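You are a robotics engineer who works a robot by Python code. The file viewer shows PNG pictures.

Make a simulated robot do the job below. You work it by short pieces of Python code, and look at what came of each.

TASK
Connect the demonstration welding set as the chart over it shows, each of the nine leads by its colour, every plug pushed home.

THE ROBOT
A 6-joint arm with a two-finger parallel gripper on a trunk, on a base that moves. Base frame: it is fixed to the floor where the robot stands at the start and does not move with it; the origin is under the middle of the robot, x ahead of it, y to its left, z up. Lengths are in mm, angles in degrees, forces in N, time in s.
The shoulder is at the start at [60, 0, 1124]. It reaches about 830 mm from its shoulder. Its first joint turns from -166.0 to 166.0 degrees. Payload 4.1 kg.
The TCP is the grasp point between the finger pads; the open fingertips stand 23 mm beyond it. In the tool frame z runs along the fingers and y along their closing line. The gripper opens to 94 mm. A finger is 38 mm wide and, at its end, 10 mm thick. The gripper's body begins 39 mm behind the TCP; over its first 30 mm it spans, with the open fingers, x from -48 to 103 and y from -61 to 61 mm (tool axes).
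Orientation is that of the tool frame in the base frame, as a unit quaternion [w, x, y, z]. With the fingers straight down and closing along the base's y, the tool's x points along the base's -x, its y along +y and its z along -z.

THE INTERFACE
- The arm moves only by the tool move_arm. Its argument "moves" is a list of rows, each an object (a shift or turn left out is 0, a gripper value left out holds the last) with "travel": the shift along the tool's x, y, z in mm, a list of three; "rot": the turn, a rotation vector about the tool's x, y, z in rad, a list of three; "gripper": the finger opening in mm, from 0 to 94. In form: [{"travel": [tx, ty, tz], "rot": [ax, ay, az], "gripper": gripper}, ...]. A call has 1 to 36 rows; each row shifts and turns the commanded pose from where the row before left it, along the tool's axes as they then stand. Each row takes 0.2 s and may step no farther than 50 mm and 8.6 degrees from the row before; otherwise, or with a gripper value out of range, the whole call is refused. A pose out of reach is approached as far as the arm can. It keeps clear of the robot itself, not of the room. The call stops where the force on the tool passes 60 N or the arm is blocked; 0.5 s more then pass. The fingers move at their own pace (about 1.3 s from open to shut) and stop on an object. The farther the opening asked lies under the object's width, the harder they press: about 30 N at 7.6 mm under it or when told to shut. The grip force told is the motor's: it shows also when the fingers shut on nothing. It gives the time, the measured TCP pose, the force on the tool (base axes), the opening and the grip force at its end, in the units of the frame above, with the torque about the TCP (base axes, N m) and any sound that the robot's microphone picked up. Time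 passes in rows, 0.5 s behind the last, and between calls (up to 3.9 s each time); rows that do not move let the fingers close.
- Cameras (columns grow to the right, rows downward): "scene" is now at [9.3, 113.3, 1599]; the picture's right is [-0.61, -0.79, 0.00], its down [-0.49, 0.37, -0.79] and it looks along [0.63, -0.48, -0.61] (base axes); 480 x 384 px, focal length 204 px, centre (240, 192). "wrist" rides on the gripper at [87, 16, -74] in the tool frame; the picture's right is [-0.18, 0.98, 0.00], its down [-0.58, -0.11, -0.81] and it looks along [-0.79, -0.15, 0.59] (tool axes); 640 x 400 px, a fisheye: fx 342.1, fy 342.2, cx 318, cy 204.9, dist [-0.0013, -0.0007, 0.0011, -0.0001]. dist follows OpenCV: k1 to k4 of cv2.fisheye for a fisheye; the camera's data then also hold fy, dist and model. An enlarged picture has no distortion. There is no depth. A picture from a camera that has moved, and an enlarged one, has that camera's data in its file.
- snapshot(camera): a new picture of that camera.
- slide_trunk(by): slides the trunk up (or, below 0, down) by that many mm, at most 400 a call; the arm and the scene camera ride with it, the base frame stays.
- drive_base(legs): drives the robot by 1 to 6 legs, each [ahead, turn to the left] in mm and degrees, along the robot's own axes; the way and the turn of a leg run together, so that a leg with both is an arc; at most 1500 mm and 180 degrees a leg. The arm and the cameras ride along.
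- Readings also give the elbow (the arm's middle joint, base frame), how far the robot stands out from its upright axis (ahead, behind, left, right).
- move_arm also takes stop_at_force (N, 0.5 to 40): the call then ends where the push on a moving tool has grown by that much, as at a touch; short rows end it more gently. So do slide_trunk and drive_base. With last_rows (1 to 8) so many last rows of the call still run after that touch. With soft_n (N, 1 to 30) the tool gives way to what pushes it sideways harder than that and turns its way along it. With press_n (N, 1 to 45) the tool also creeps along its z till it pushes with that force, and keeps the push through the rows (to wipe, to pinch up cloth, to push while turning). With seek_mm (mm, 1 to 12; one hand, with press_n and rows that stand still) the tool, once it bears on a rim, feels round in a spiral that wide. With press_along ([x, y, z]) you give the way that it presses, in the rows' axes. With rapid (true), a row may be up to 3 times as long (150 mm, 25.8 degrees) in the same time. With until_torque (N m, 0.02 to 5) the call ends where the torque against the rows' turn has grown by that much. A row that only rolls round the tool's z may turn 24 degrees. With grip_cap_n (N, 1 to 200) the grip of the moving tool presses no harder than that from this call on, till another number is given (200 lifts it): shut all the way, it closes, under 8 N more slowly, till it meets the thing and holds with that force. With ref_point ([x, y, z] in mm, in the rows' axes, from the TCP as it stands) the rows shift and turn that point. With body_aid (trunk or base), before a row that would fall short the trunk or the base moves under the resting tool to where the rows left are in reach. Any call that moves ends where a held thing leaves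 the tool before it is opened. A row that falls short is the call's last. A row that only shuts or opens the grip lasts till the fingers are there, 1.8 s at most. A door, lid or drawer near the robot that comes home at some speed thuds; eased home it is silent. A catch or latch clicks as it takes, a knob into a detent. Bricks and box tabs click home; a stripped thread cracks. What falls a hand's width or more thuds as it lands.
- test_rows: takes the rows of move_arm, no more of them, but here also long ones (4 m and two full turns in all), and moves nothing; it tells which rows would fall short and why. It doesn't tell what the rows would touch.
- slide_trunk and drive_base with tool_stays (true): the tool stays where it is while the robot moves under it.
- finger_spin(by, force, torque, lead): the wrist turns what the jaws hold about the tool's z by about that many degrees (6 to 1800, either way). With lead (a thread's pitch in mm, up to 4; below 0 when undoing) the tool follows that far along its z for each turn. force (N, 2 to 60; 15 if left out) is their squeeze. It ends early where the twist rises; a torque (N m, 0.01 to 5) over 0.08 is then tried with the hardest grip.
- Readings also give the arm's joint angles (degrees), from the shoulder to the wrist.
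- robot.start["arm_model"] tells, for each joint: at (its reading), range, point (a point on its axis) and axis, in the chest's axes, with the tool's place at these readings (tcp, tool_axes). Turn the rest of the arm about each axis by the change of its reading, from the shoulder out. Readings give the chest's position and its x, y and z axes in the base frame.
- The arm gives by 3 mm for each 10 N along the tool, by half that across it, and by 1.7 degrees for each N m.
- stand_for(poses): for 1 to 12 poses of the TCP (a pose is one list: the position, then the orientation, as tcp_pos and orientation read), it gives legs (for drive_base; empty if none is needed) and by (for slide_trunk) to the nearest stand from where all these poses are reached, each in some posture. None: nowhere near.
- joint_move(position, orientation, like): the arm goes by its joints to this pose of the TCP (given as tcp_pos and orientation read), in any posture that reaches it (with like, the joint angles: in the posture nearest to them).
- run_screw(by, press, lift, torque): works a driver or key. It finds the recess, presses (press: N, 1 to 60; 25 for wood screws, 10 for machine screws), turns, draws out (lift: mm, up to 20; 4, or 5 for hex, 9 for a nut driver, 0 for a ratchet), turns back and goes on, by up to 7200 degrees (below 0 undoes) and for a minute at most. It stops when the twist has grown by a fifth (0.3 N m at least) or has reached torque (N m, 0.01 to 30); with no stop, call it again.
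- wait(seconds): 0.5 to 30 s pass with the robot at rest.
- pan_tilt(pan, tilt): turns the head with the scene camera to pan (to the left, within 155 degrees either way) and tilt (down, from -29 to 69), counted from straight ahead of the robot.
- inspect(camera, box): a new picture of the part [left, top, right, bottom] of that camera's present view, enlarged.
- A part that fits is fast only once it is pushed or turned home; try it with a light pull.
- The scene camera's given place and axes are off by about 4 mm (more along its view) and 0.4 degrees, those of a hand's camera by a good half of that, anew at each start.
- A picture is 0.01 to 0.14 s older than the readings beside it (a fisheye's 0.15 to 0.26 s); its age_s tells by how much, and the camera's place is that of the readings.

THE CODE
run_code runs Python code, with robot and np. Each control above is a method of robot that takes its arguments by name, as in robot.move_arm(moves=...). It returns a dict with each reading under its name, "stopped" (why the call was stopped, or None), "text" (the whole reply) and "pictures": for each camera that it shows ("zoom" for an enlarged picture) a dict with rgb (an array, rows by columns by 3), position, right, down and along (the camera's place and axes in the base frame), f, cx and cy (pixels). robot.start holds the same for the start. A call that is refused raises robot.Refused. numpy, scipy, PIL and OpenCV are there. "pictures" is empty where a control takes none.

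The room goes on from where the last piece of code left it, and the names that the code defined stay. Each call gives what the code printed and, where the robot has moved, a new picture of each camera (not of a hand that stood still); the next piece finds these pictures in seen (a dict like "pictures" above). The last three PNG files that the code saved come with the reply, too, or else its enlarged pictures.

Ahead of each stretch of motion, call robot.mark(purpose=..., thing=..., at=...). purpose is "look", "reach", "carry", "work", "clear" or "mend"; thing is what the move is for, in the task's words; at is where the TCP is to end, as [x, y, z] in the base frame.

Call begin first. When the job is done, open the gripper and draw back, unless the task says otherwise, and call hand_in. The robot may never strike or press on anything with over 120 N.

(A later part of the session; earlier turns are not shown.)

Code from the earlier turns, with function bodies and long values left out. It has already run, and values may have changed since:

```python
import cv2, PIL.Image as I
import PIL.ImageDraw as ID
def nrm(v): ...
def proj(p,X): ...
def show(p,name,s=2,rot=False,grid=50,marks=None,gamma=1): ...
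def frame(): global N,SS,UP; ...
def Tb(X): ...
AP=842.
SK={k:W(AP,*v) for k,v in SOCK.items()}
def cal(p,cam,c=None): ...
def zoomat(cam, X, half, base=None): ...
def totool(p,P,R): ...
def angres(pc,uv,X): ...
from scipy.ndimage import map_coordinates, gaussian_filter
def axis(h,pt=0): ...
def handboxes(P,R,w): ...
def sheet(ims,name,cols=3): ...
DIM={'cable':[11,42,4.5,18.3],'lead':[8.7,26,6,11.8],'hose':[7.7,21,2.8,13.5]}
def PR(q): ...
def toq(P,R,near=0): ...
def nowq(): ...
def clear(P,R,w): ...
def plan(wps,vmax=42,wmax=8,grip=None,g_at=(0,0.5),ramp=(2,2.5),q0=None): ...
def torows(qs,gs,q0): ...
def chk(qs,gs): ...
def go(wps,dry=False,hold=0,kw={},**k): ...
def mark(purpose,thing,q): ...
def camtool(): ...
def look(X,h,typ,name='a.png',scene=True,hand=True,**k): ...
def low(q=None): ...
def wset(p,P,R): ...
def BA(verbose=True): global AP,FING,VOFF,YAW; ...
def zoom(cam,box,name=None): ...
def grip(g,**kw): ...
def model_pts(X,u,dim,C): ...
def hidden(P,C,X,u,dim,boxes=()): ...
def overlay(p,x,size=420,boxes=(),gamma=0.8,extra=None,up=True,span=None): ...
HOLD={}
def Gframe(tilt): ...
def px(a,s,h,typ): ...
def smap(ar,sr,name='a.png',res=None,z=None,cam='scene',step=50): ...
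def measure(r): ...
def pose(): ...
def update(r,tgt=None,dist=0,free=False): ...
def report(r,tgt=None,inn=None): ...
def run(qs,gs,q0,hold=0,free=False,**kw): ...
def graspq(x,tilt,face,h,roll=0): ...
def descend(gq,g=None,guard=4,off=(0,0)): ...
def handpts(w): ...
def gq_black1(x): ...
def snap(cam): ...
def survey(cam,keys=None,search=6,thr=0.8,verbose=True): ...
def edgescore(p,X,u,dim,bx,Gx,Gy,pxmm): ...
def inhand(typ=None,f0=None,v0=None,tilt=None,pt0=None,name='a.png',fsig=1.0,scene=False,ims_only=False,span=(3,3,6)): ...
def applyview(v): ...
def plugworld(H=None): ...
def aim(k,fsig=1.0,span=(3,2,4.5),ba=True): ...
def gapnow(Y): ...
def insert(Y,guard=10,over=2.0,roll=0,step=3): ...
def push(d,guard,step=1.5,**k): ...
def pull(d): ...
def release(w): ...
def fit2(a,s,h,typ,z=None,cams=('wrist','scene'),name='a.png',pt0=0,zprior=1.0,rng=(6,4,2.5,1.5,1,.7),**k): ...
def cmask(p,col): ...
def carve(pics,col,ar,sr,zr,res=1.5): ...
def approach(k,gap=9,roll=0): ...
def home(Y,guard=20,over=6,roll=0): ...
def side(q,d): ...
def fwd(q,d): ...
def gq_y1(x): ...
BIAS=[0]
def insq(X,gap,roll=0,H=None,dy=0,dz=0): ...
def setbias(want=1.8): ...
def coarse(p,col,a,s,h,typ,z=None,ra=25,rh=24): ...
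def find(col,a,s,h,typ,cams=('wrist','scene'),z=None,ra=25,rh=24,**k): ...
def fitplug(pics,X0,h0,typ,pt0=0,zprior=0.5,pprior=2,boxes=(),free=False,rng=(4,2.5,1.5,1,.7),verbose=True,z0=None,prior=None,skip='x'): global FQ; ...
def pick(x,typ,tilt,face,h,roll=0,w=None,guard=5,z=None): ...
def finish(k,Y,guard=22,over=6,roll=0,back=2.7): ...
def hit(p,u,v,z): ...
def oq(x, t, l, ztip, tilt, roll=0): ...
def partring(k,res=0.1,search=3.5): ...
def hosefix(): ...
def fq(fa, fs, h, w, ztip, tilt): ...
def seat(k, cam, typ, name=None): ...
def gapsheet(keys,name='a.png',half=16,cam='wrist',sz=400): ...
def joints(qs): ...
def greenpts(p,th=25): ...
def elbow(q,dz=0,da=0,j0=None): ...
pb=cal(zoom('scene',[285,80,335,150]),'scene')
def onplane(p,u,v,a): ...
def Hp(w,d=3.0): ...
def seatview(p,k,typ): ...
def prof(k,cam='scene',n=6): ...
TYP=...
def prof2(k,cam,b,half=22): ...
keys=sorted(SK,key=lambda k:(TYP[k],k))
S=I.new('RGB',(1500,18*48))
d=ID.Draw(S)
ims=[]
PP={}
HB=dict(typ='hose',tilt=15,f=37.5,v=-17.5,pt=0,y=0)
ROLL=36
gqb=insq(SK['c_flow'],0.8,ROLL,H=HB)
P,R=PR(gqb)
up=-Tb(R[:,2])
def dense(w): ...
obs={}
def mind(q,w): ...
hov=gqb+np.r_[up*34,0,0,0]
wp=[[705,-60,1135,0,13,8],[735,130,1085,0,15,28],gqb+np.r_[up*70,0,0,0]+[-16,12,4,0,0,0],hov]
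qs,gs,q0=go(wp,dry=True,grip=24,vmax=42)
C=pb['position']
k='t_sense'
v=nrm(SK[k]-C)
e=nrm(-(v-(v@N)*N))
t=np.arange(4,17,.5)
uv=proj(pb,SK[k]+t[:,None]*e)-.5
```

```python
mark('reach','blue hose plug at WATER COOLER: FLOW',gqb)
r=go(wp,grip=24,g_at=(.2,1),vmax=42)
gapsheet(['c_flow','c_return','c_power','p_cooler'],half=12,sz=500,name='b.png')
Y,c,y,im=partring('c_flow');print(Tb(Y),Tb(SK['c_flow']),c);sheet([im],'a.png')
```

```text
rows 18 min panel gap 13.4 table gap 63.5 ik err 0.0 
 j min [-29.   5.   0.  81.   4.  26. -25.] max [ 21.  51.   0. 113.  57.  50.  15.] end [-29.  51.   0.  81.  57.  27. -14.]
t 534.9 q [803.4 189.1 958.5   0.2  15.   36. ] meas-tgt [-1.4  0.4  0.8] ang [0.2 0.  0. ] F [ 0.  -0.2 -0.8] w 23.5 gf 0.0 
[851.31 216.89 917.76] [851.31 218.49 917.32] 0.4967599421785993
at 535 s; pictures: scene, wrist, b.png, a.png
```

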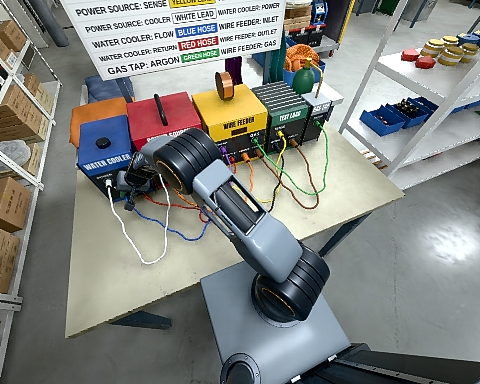

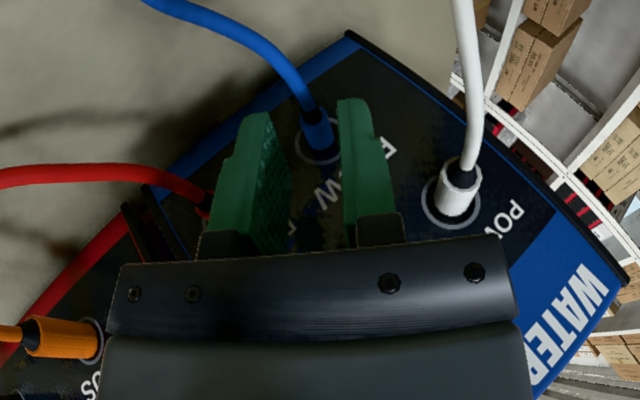

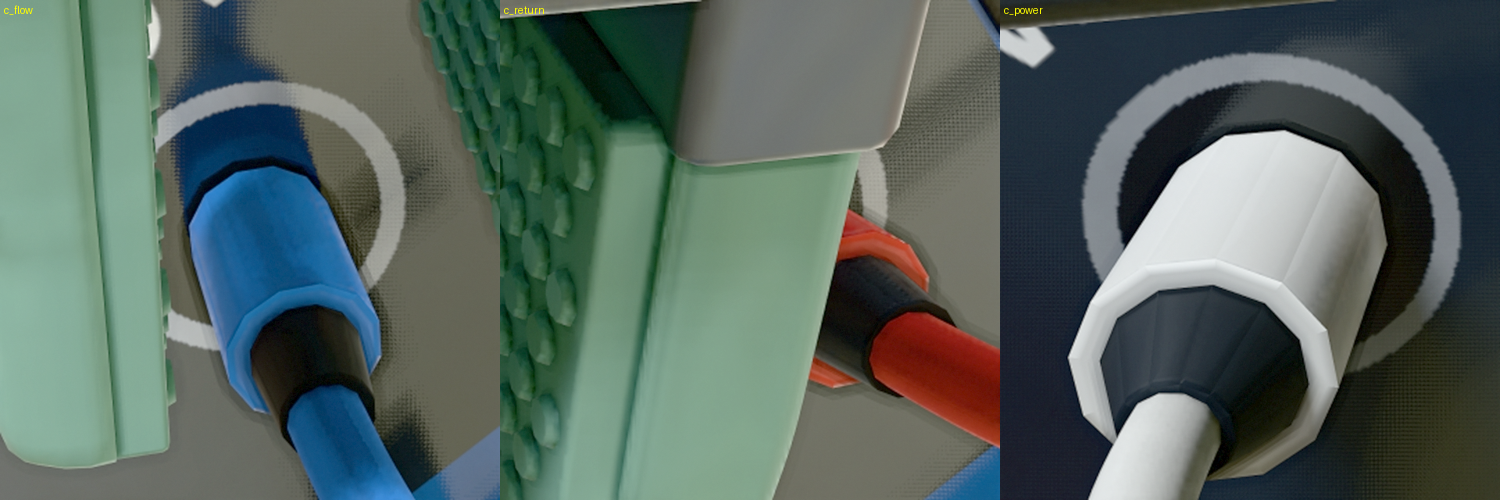

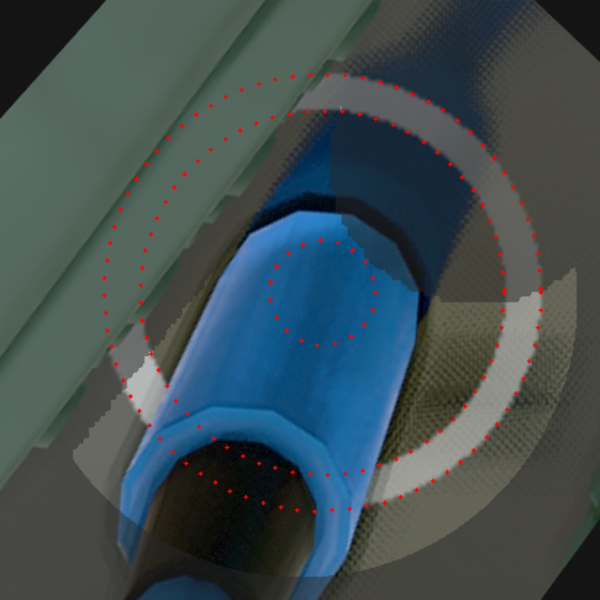

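```python
gqb=insq(Y,1.0,ROLL,H=HB);q0=nowq()
qs=[q0+(gqb-q0)*f for f in (.18,.38,.58,.76,.9,1)]
r=run(qs,[24]*6,q0,stop_at_force=5)
assert not r['stopped']
r=grip(0);HOLD.clear();HOLD.update(HB);print(gapnow(Y),clear(*pose(),12.6))
p1=zoomat('wrist',Y-N*4,18);show(p1,'a.png',s=1.1,grid=0,rot=True,gamma=.5)
```

```text
t 536.7 q [812.6 206.7 931.9   0.1  15.   36. ] meas-tgt [-0.5  0.2 -0.1] ang [0.1 0.  0. ] F [ 0.1  0.2 -0.2] w 23.5 gf 0.0 
t 537.7 q [812.6 206.7 931.9   0.1  15.   36. ]  F [-0.  -0.6  0.1] w 12.6 gf 30.2 
    mean force: [-0.52, -0.24, 0.08]
[ 1.23 -0.12  0.03] (np.float64(4.9811510483193615), np.float64(40.627157004394576))
at 538 s; pictures: scene, wrist, a.png
```

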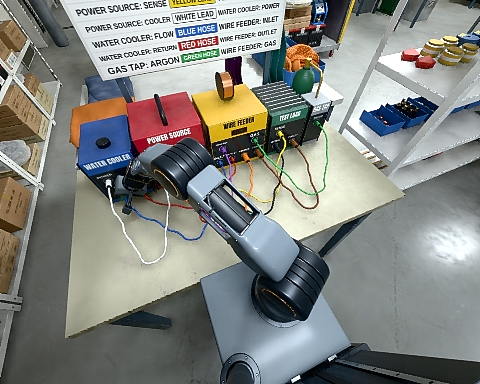

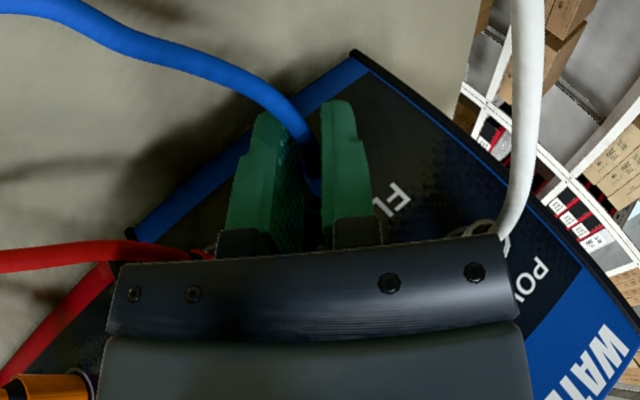

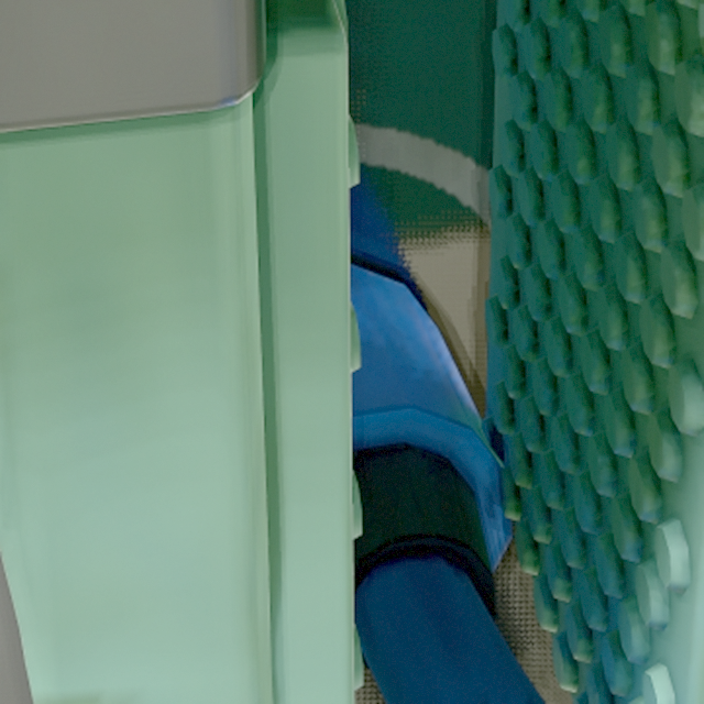

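```python
mark('work','blue hose plug at WATER COOLER: FLOW',gqb+[1,0,0,0,0,0])
r=push(8.4,22,step=2.1);update(r,free=True);F=-Tb(r['ft_force'])[0];a0=nowq()[0];print(F,gapnow(Y))
p1=zoomat('wrist',Y-N*4,18);show(p1,'a.png',s=1.1,grid=0,rot=True,gamma=.5)
r=pull(F/2.35+1.5);print('moved',nowq()[0]-a0)
p2=zoomat('wrist',Y-N*4,18);show(p2,'b.png',s=1.1,grid=0,rot=True,gamma=.5)
```

```text
t 538.8 q [818.4 206.9 932.3   0.2  14.8  36. ] meas-tgt [-7.9  0.7  1.3] ang [ 0.1 -0.2 -0. ] F [-18.7  -4.3   1.9] w 12.6 gf 29.8 
18.69609428944654 [ 1.01 -1.18 -0.84]
t 540.1 q [812.5 207.6 932.2   0.4  15.2  36.1] meas-tgt [0. 0. 0.] ang [0.1 0.9 0.2] F [ 4.7  0.5 -1.5] w 12.6 gf 30.3 
    mean force: [2.32, -0.51, -0.27]
moved -0.5118198534960356
at 540 s; pictures: scene, wrist, a.png, b.png
```

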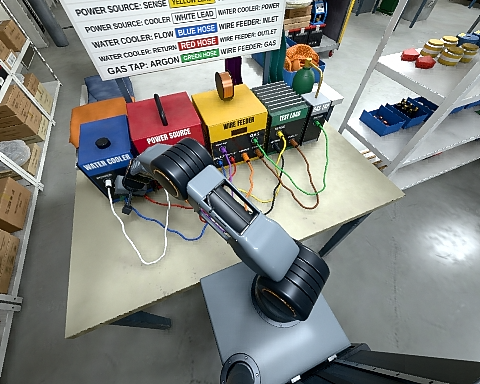

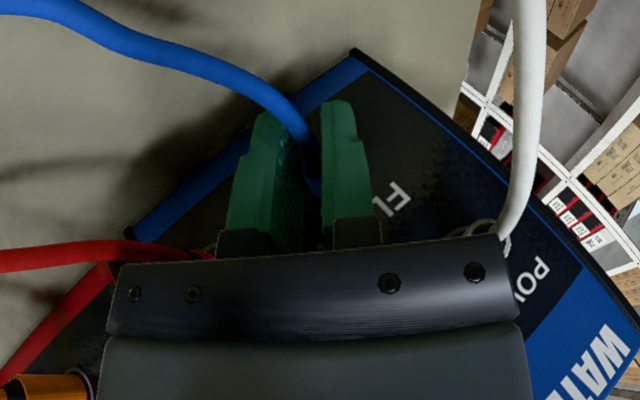

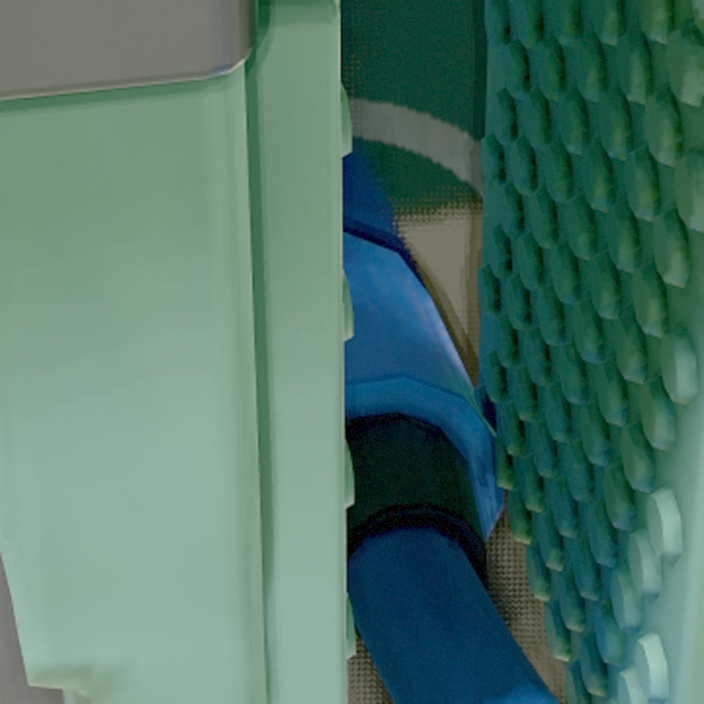

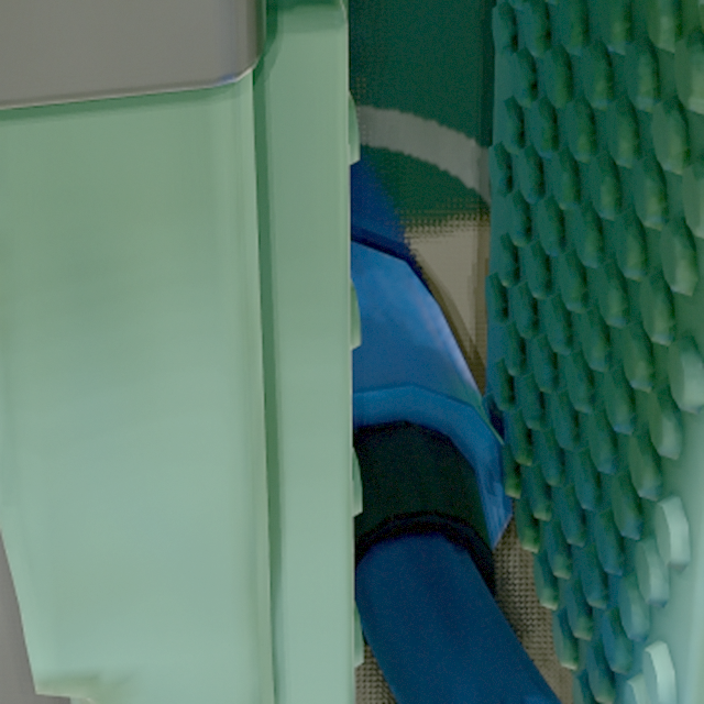

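```python
qe=[690,60,1130,0,12,0]
mark('clear','blue hose plug at FLOW',qe)
q=nowq();run([q+[1.6,0,0,0,0,0]]*2,[24,24],q,free=True)
q0=nowq()
wp=[q0+np.r_[up*34,0,0,0],q0+np.r_[up*70,0,0,0]+[-16,12,4,0,0,0],[740,140,1075,0,14,24],qe]
qs,gs,_=go(wp,dry=True,grip=70,g_at=(.65,1),vmax=38)
print(min(min(mind(q,g).values()) for q,g in zip(qs,gs)))
r=go(wp,grip=70,g_at=(.65,1),vmax=38)
gapsheet(['c_flow','c_return','c_power','p_cooler','p_plus','p_feeder','p_minus','p_sense','f_control'],half=16,sz=400,name='a.png')
p=zoom('scene',[215,85,345,215]);show(p,'b.png',s=2.4,grid=0,gamma=.8)
```

```text
t 541.2 q [812.6 208.2 932.2   0.5  15.3  36.1] meas-tgt [0. 0. 0.] ang [0.1 0.1 0.1] F [-0.1 -0.8  0.7] w 24.5 gf 0.1 
rows 10 min panel gap 6.6 table gap 45.6 ik err 0.0 
 j min [-32.  15.   0.  77.  -8.  26. -15.] max [-28.  54.   0. 101.  57.  54.  36.] end [-32.  15.   0. 101.  -8.  54.  36.]
19.5
rows 10 min panel gap 6.6 table gap 45.6 ik err 0.0 
 j min [-32.  15.   0.  77.  -8.  26. -15.] max [-28.  54.   0. 101.  57.  54.  36.] end [-32.  15.   0. 101.  -8.  54.  36.]
t 543.7 q [ 691.2   59.8 1130.5   -0.2   11.9   -0.1] meas-tgt [ 2.  -0.3  0.9] ang [-0.2 -0.1 -0.1] F [0.2 0.  0.3] w 69.5 gf 0.0
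at 544 s; pictures: scene, wrist, a.png, b.png
```

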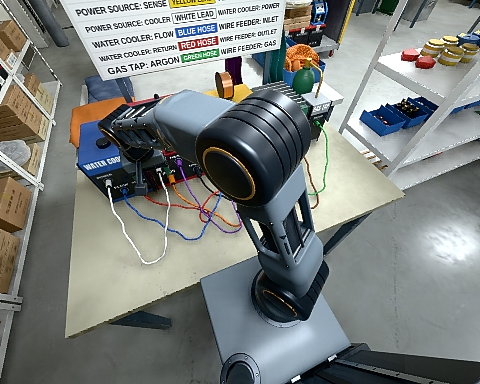

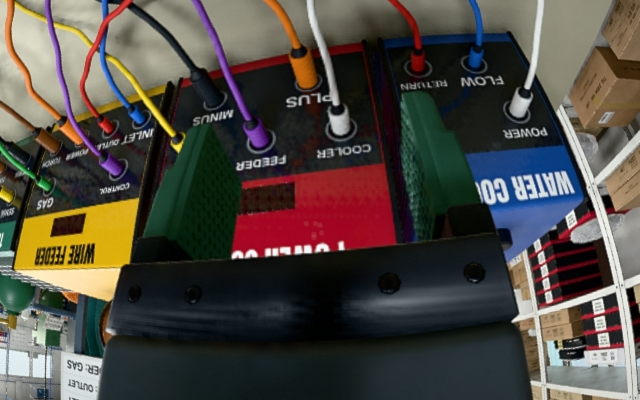

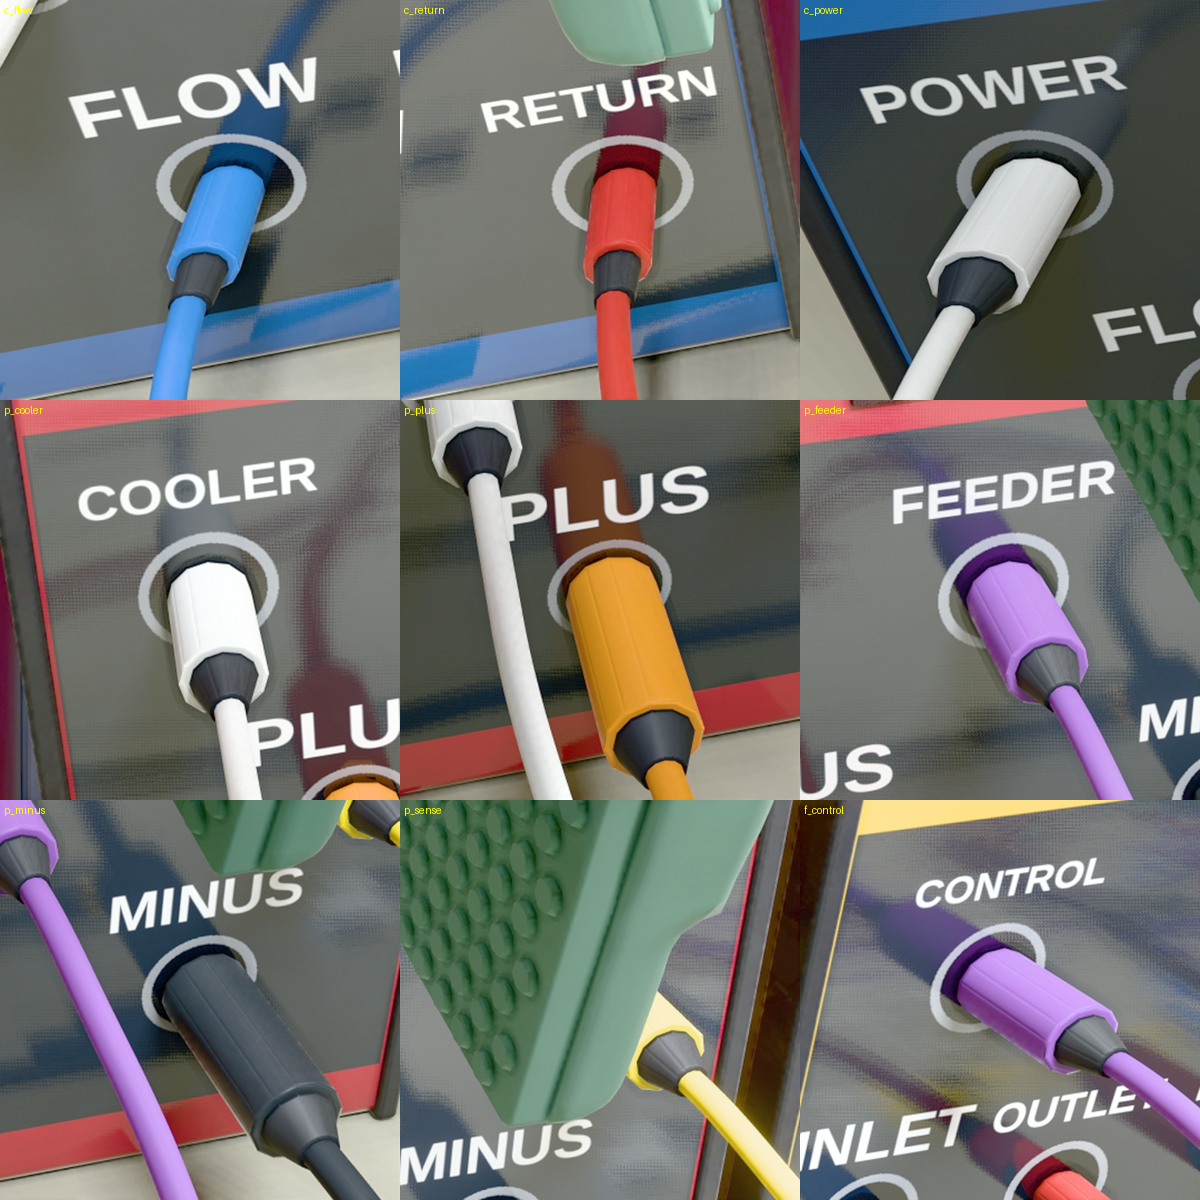

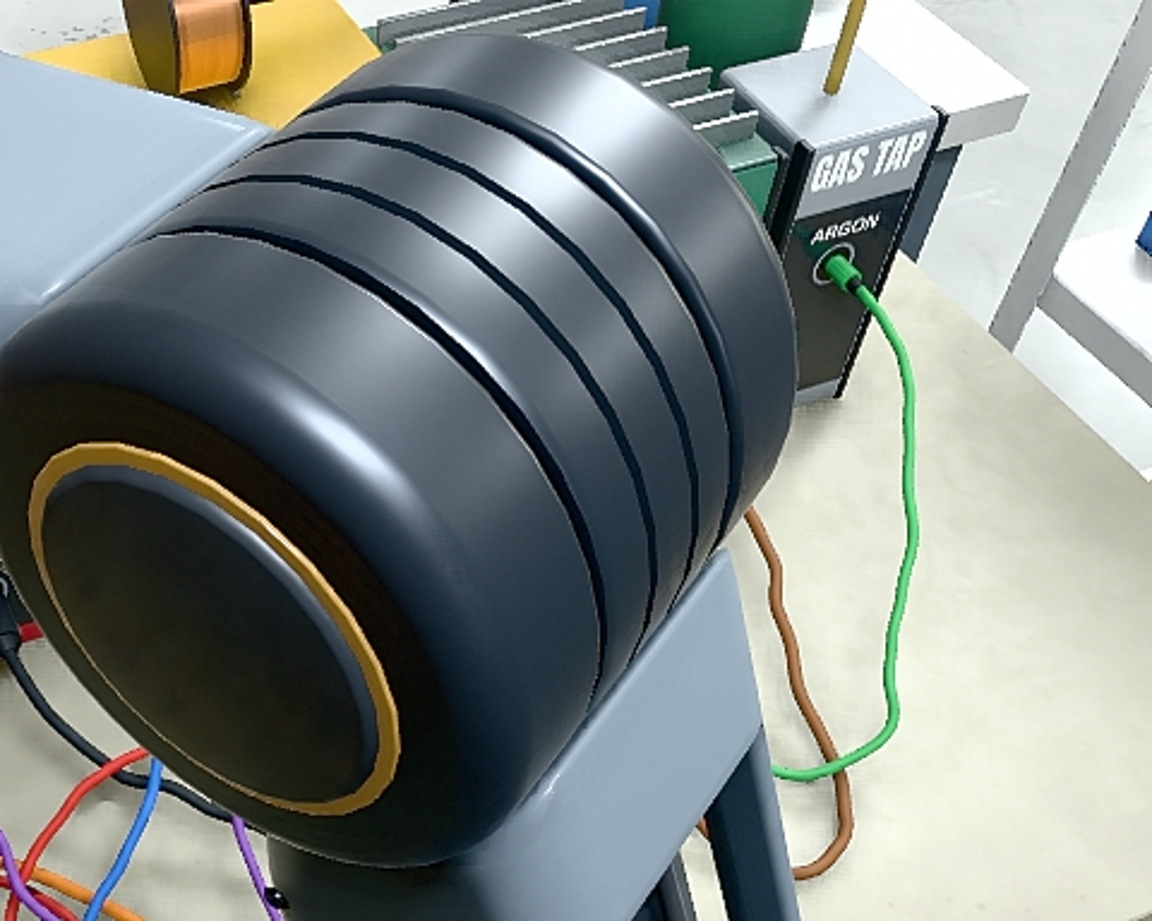

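Request:
hand_in()

```text
Handed in.
```

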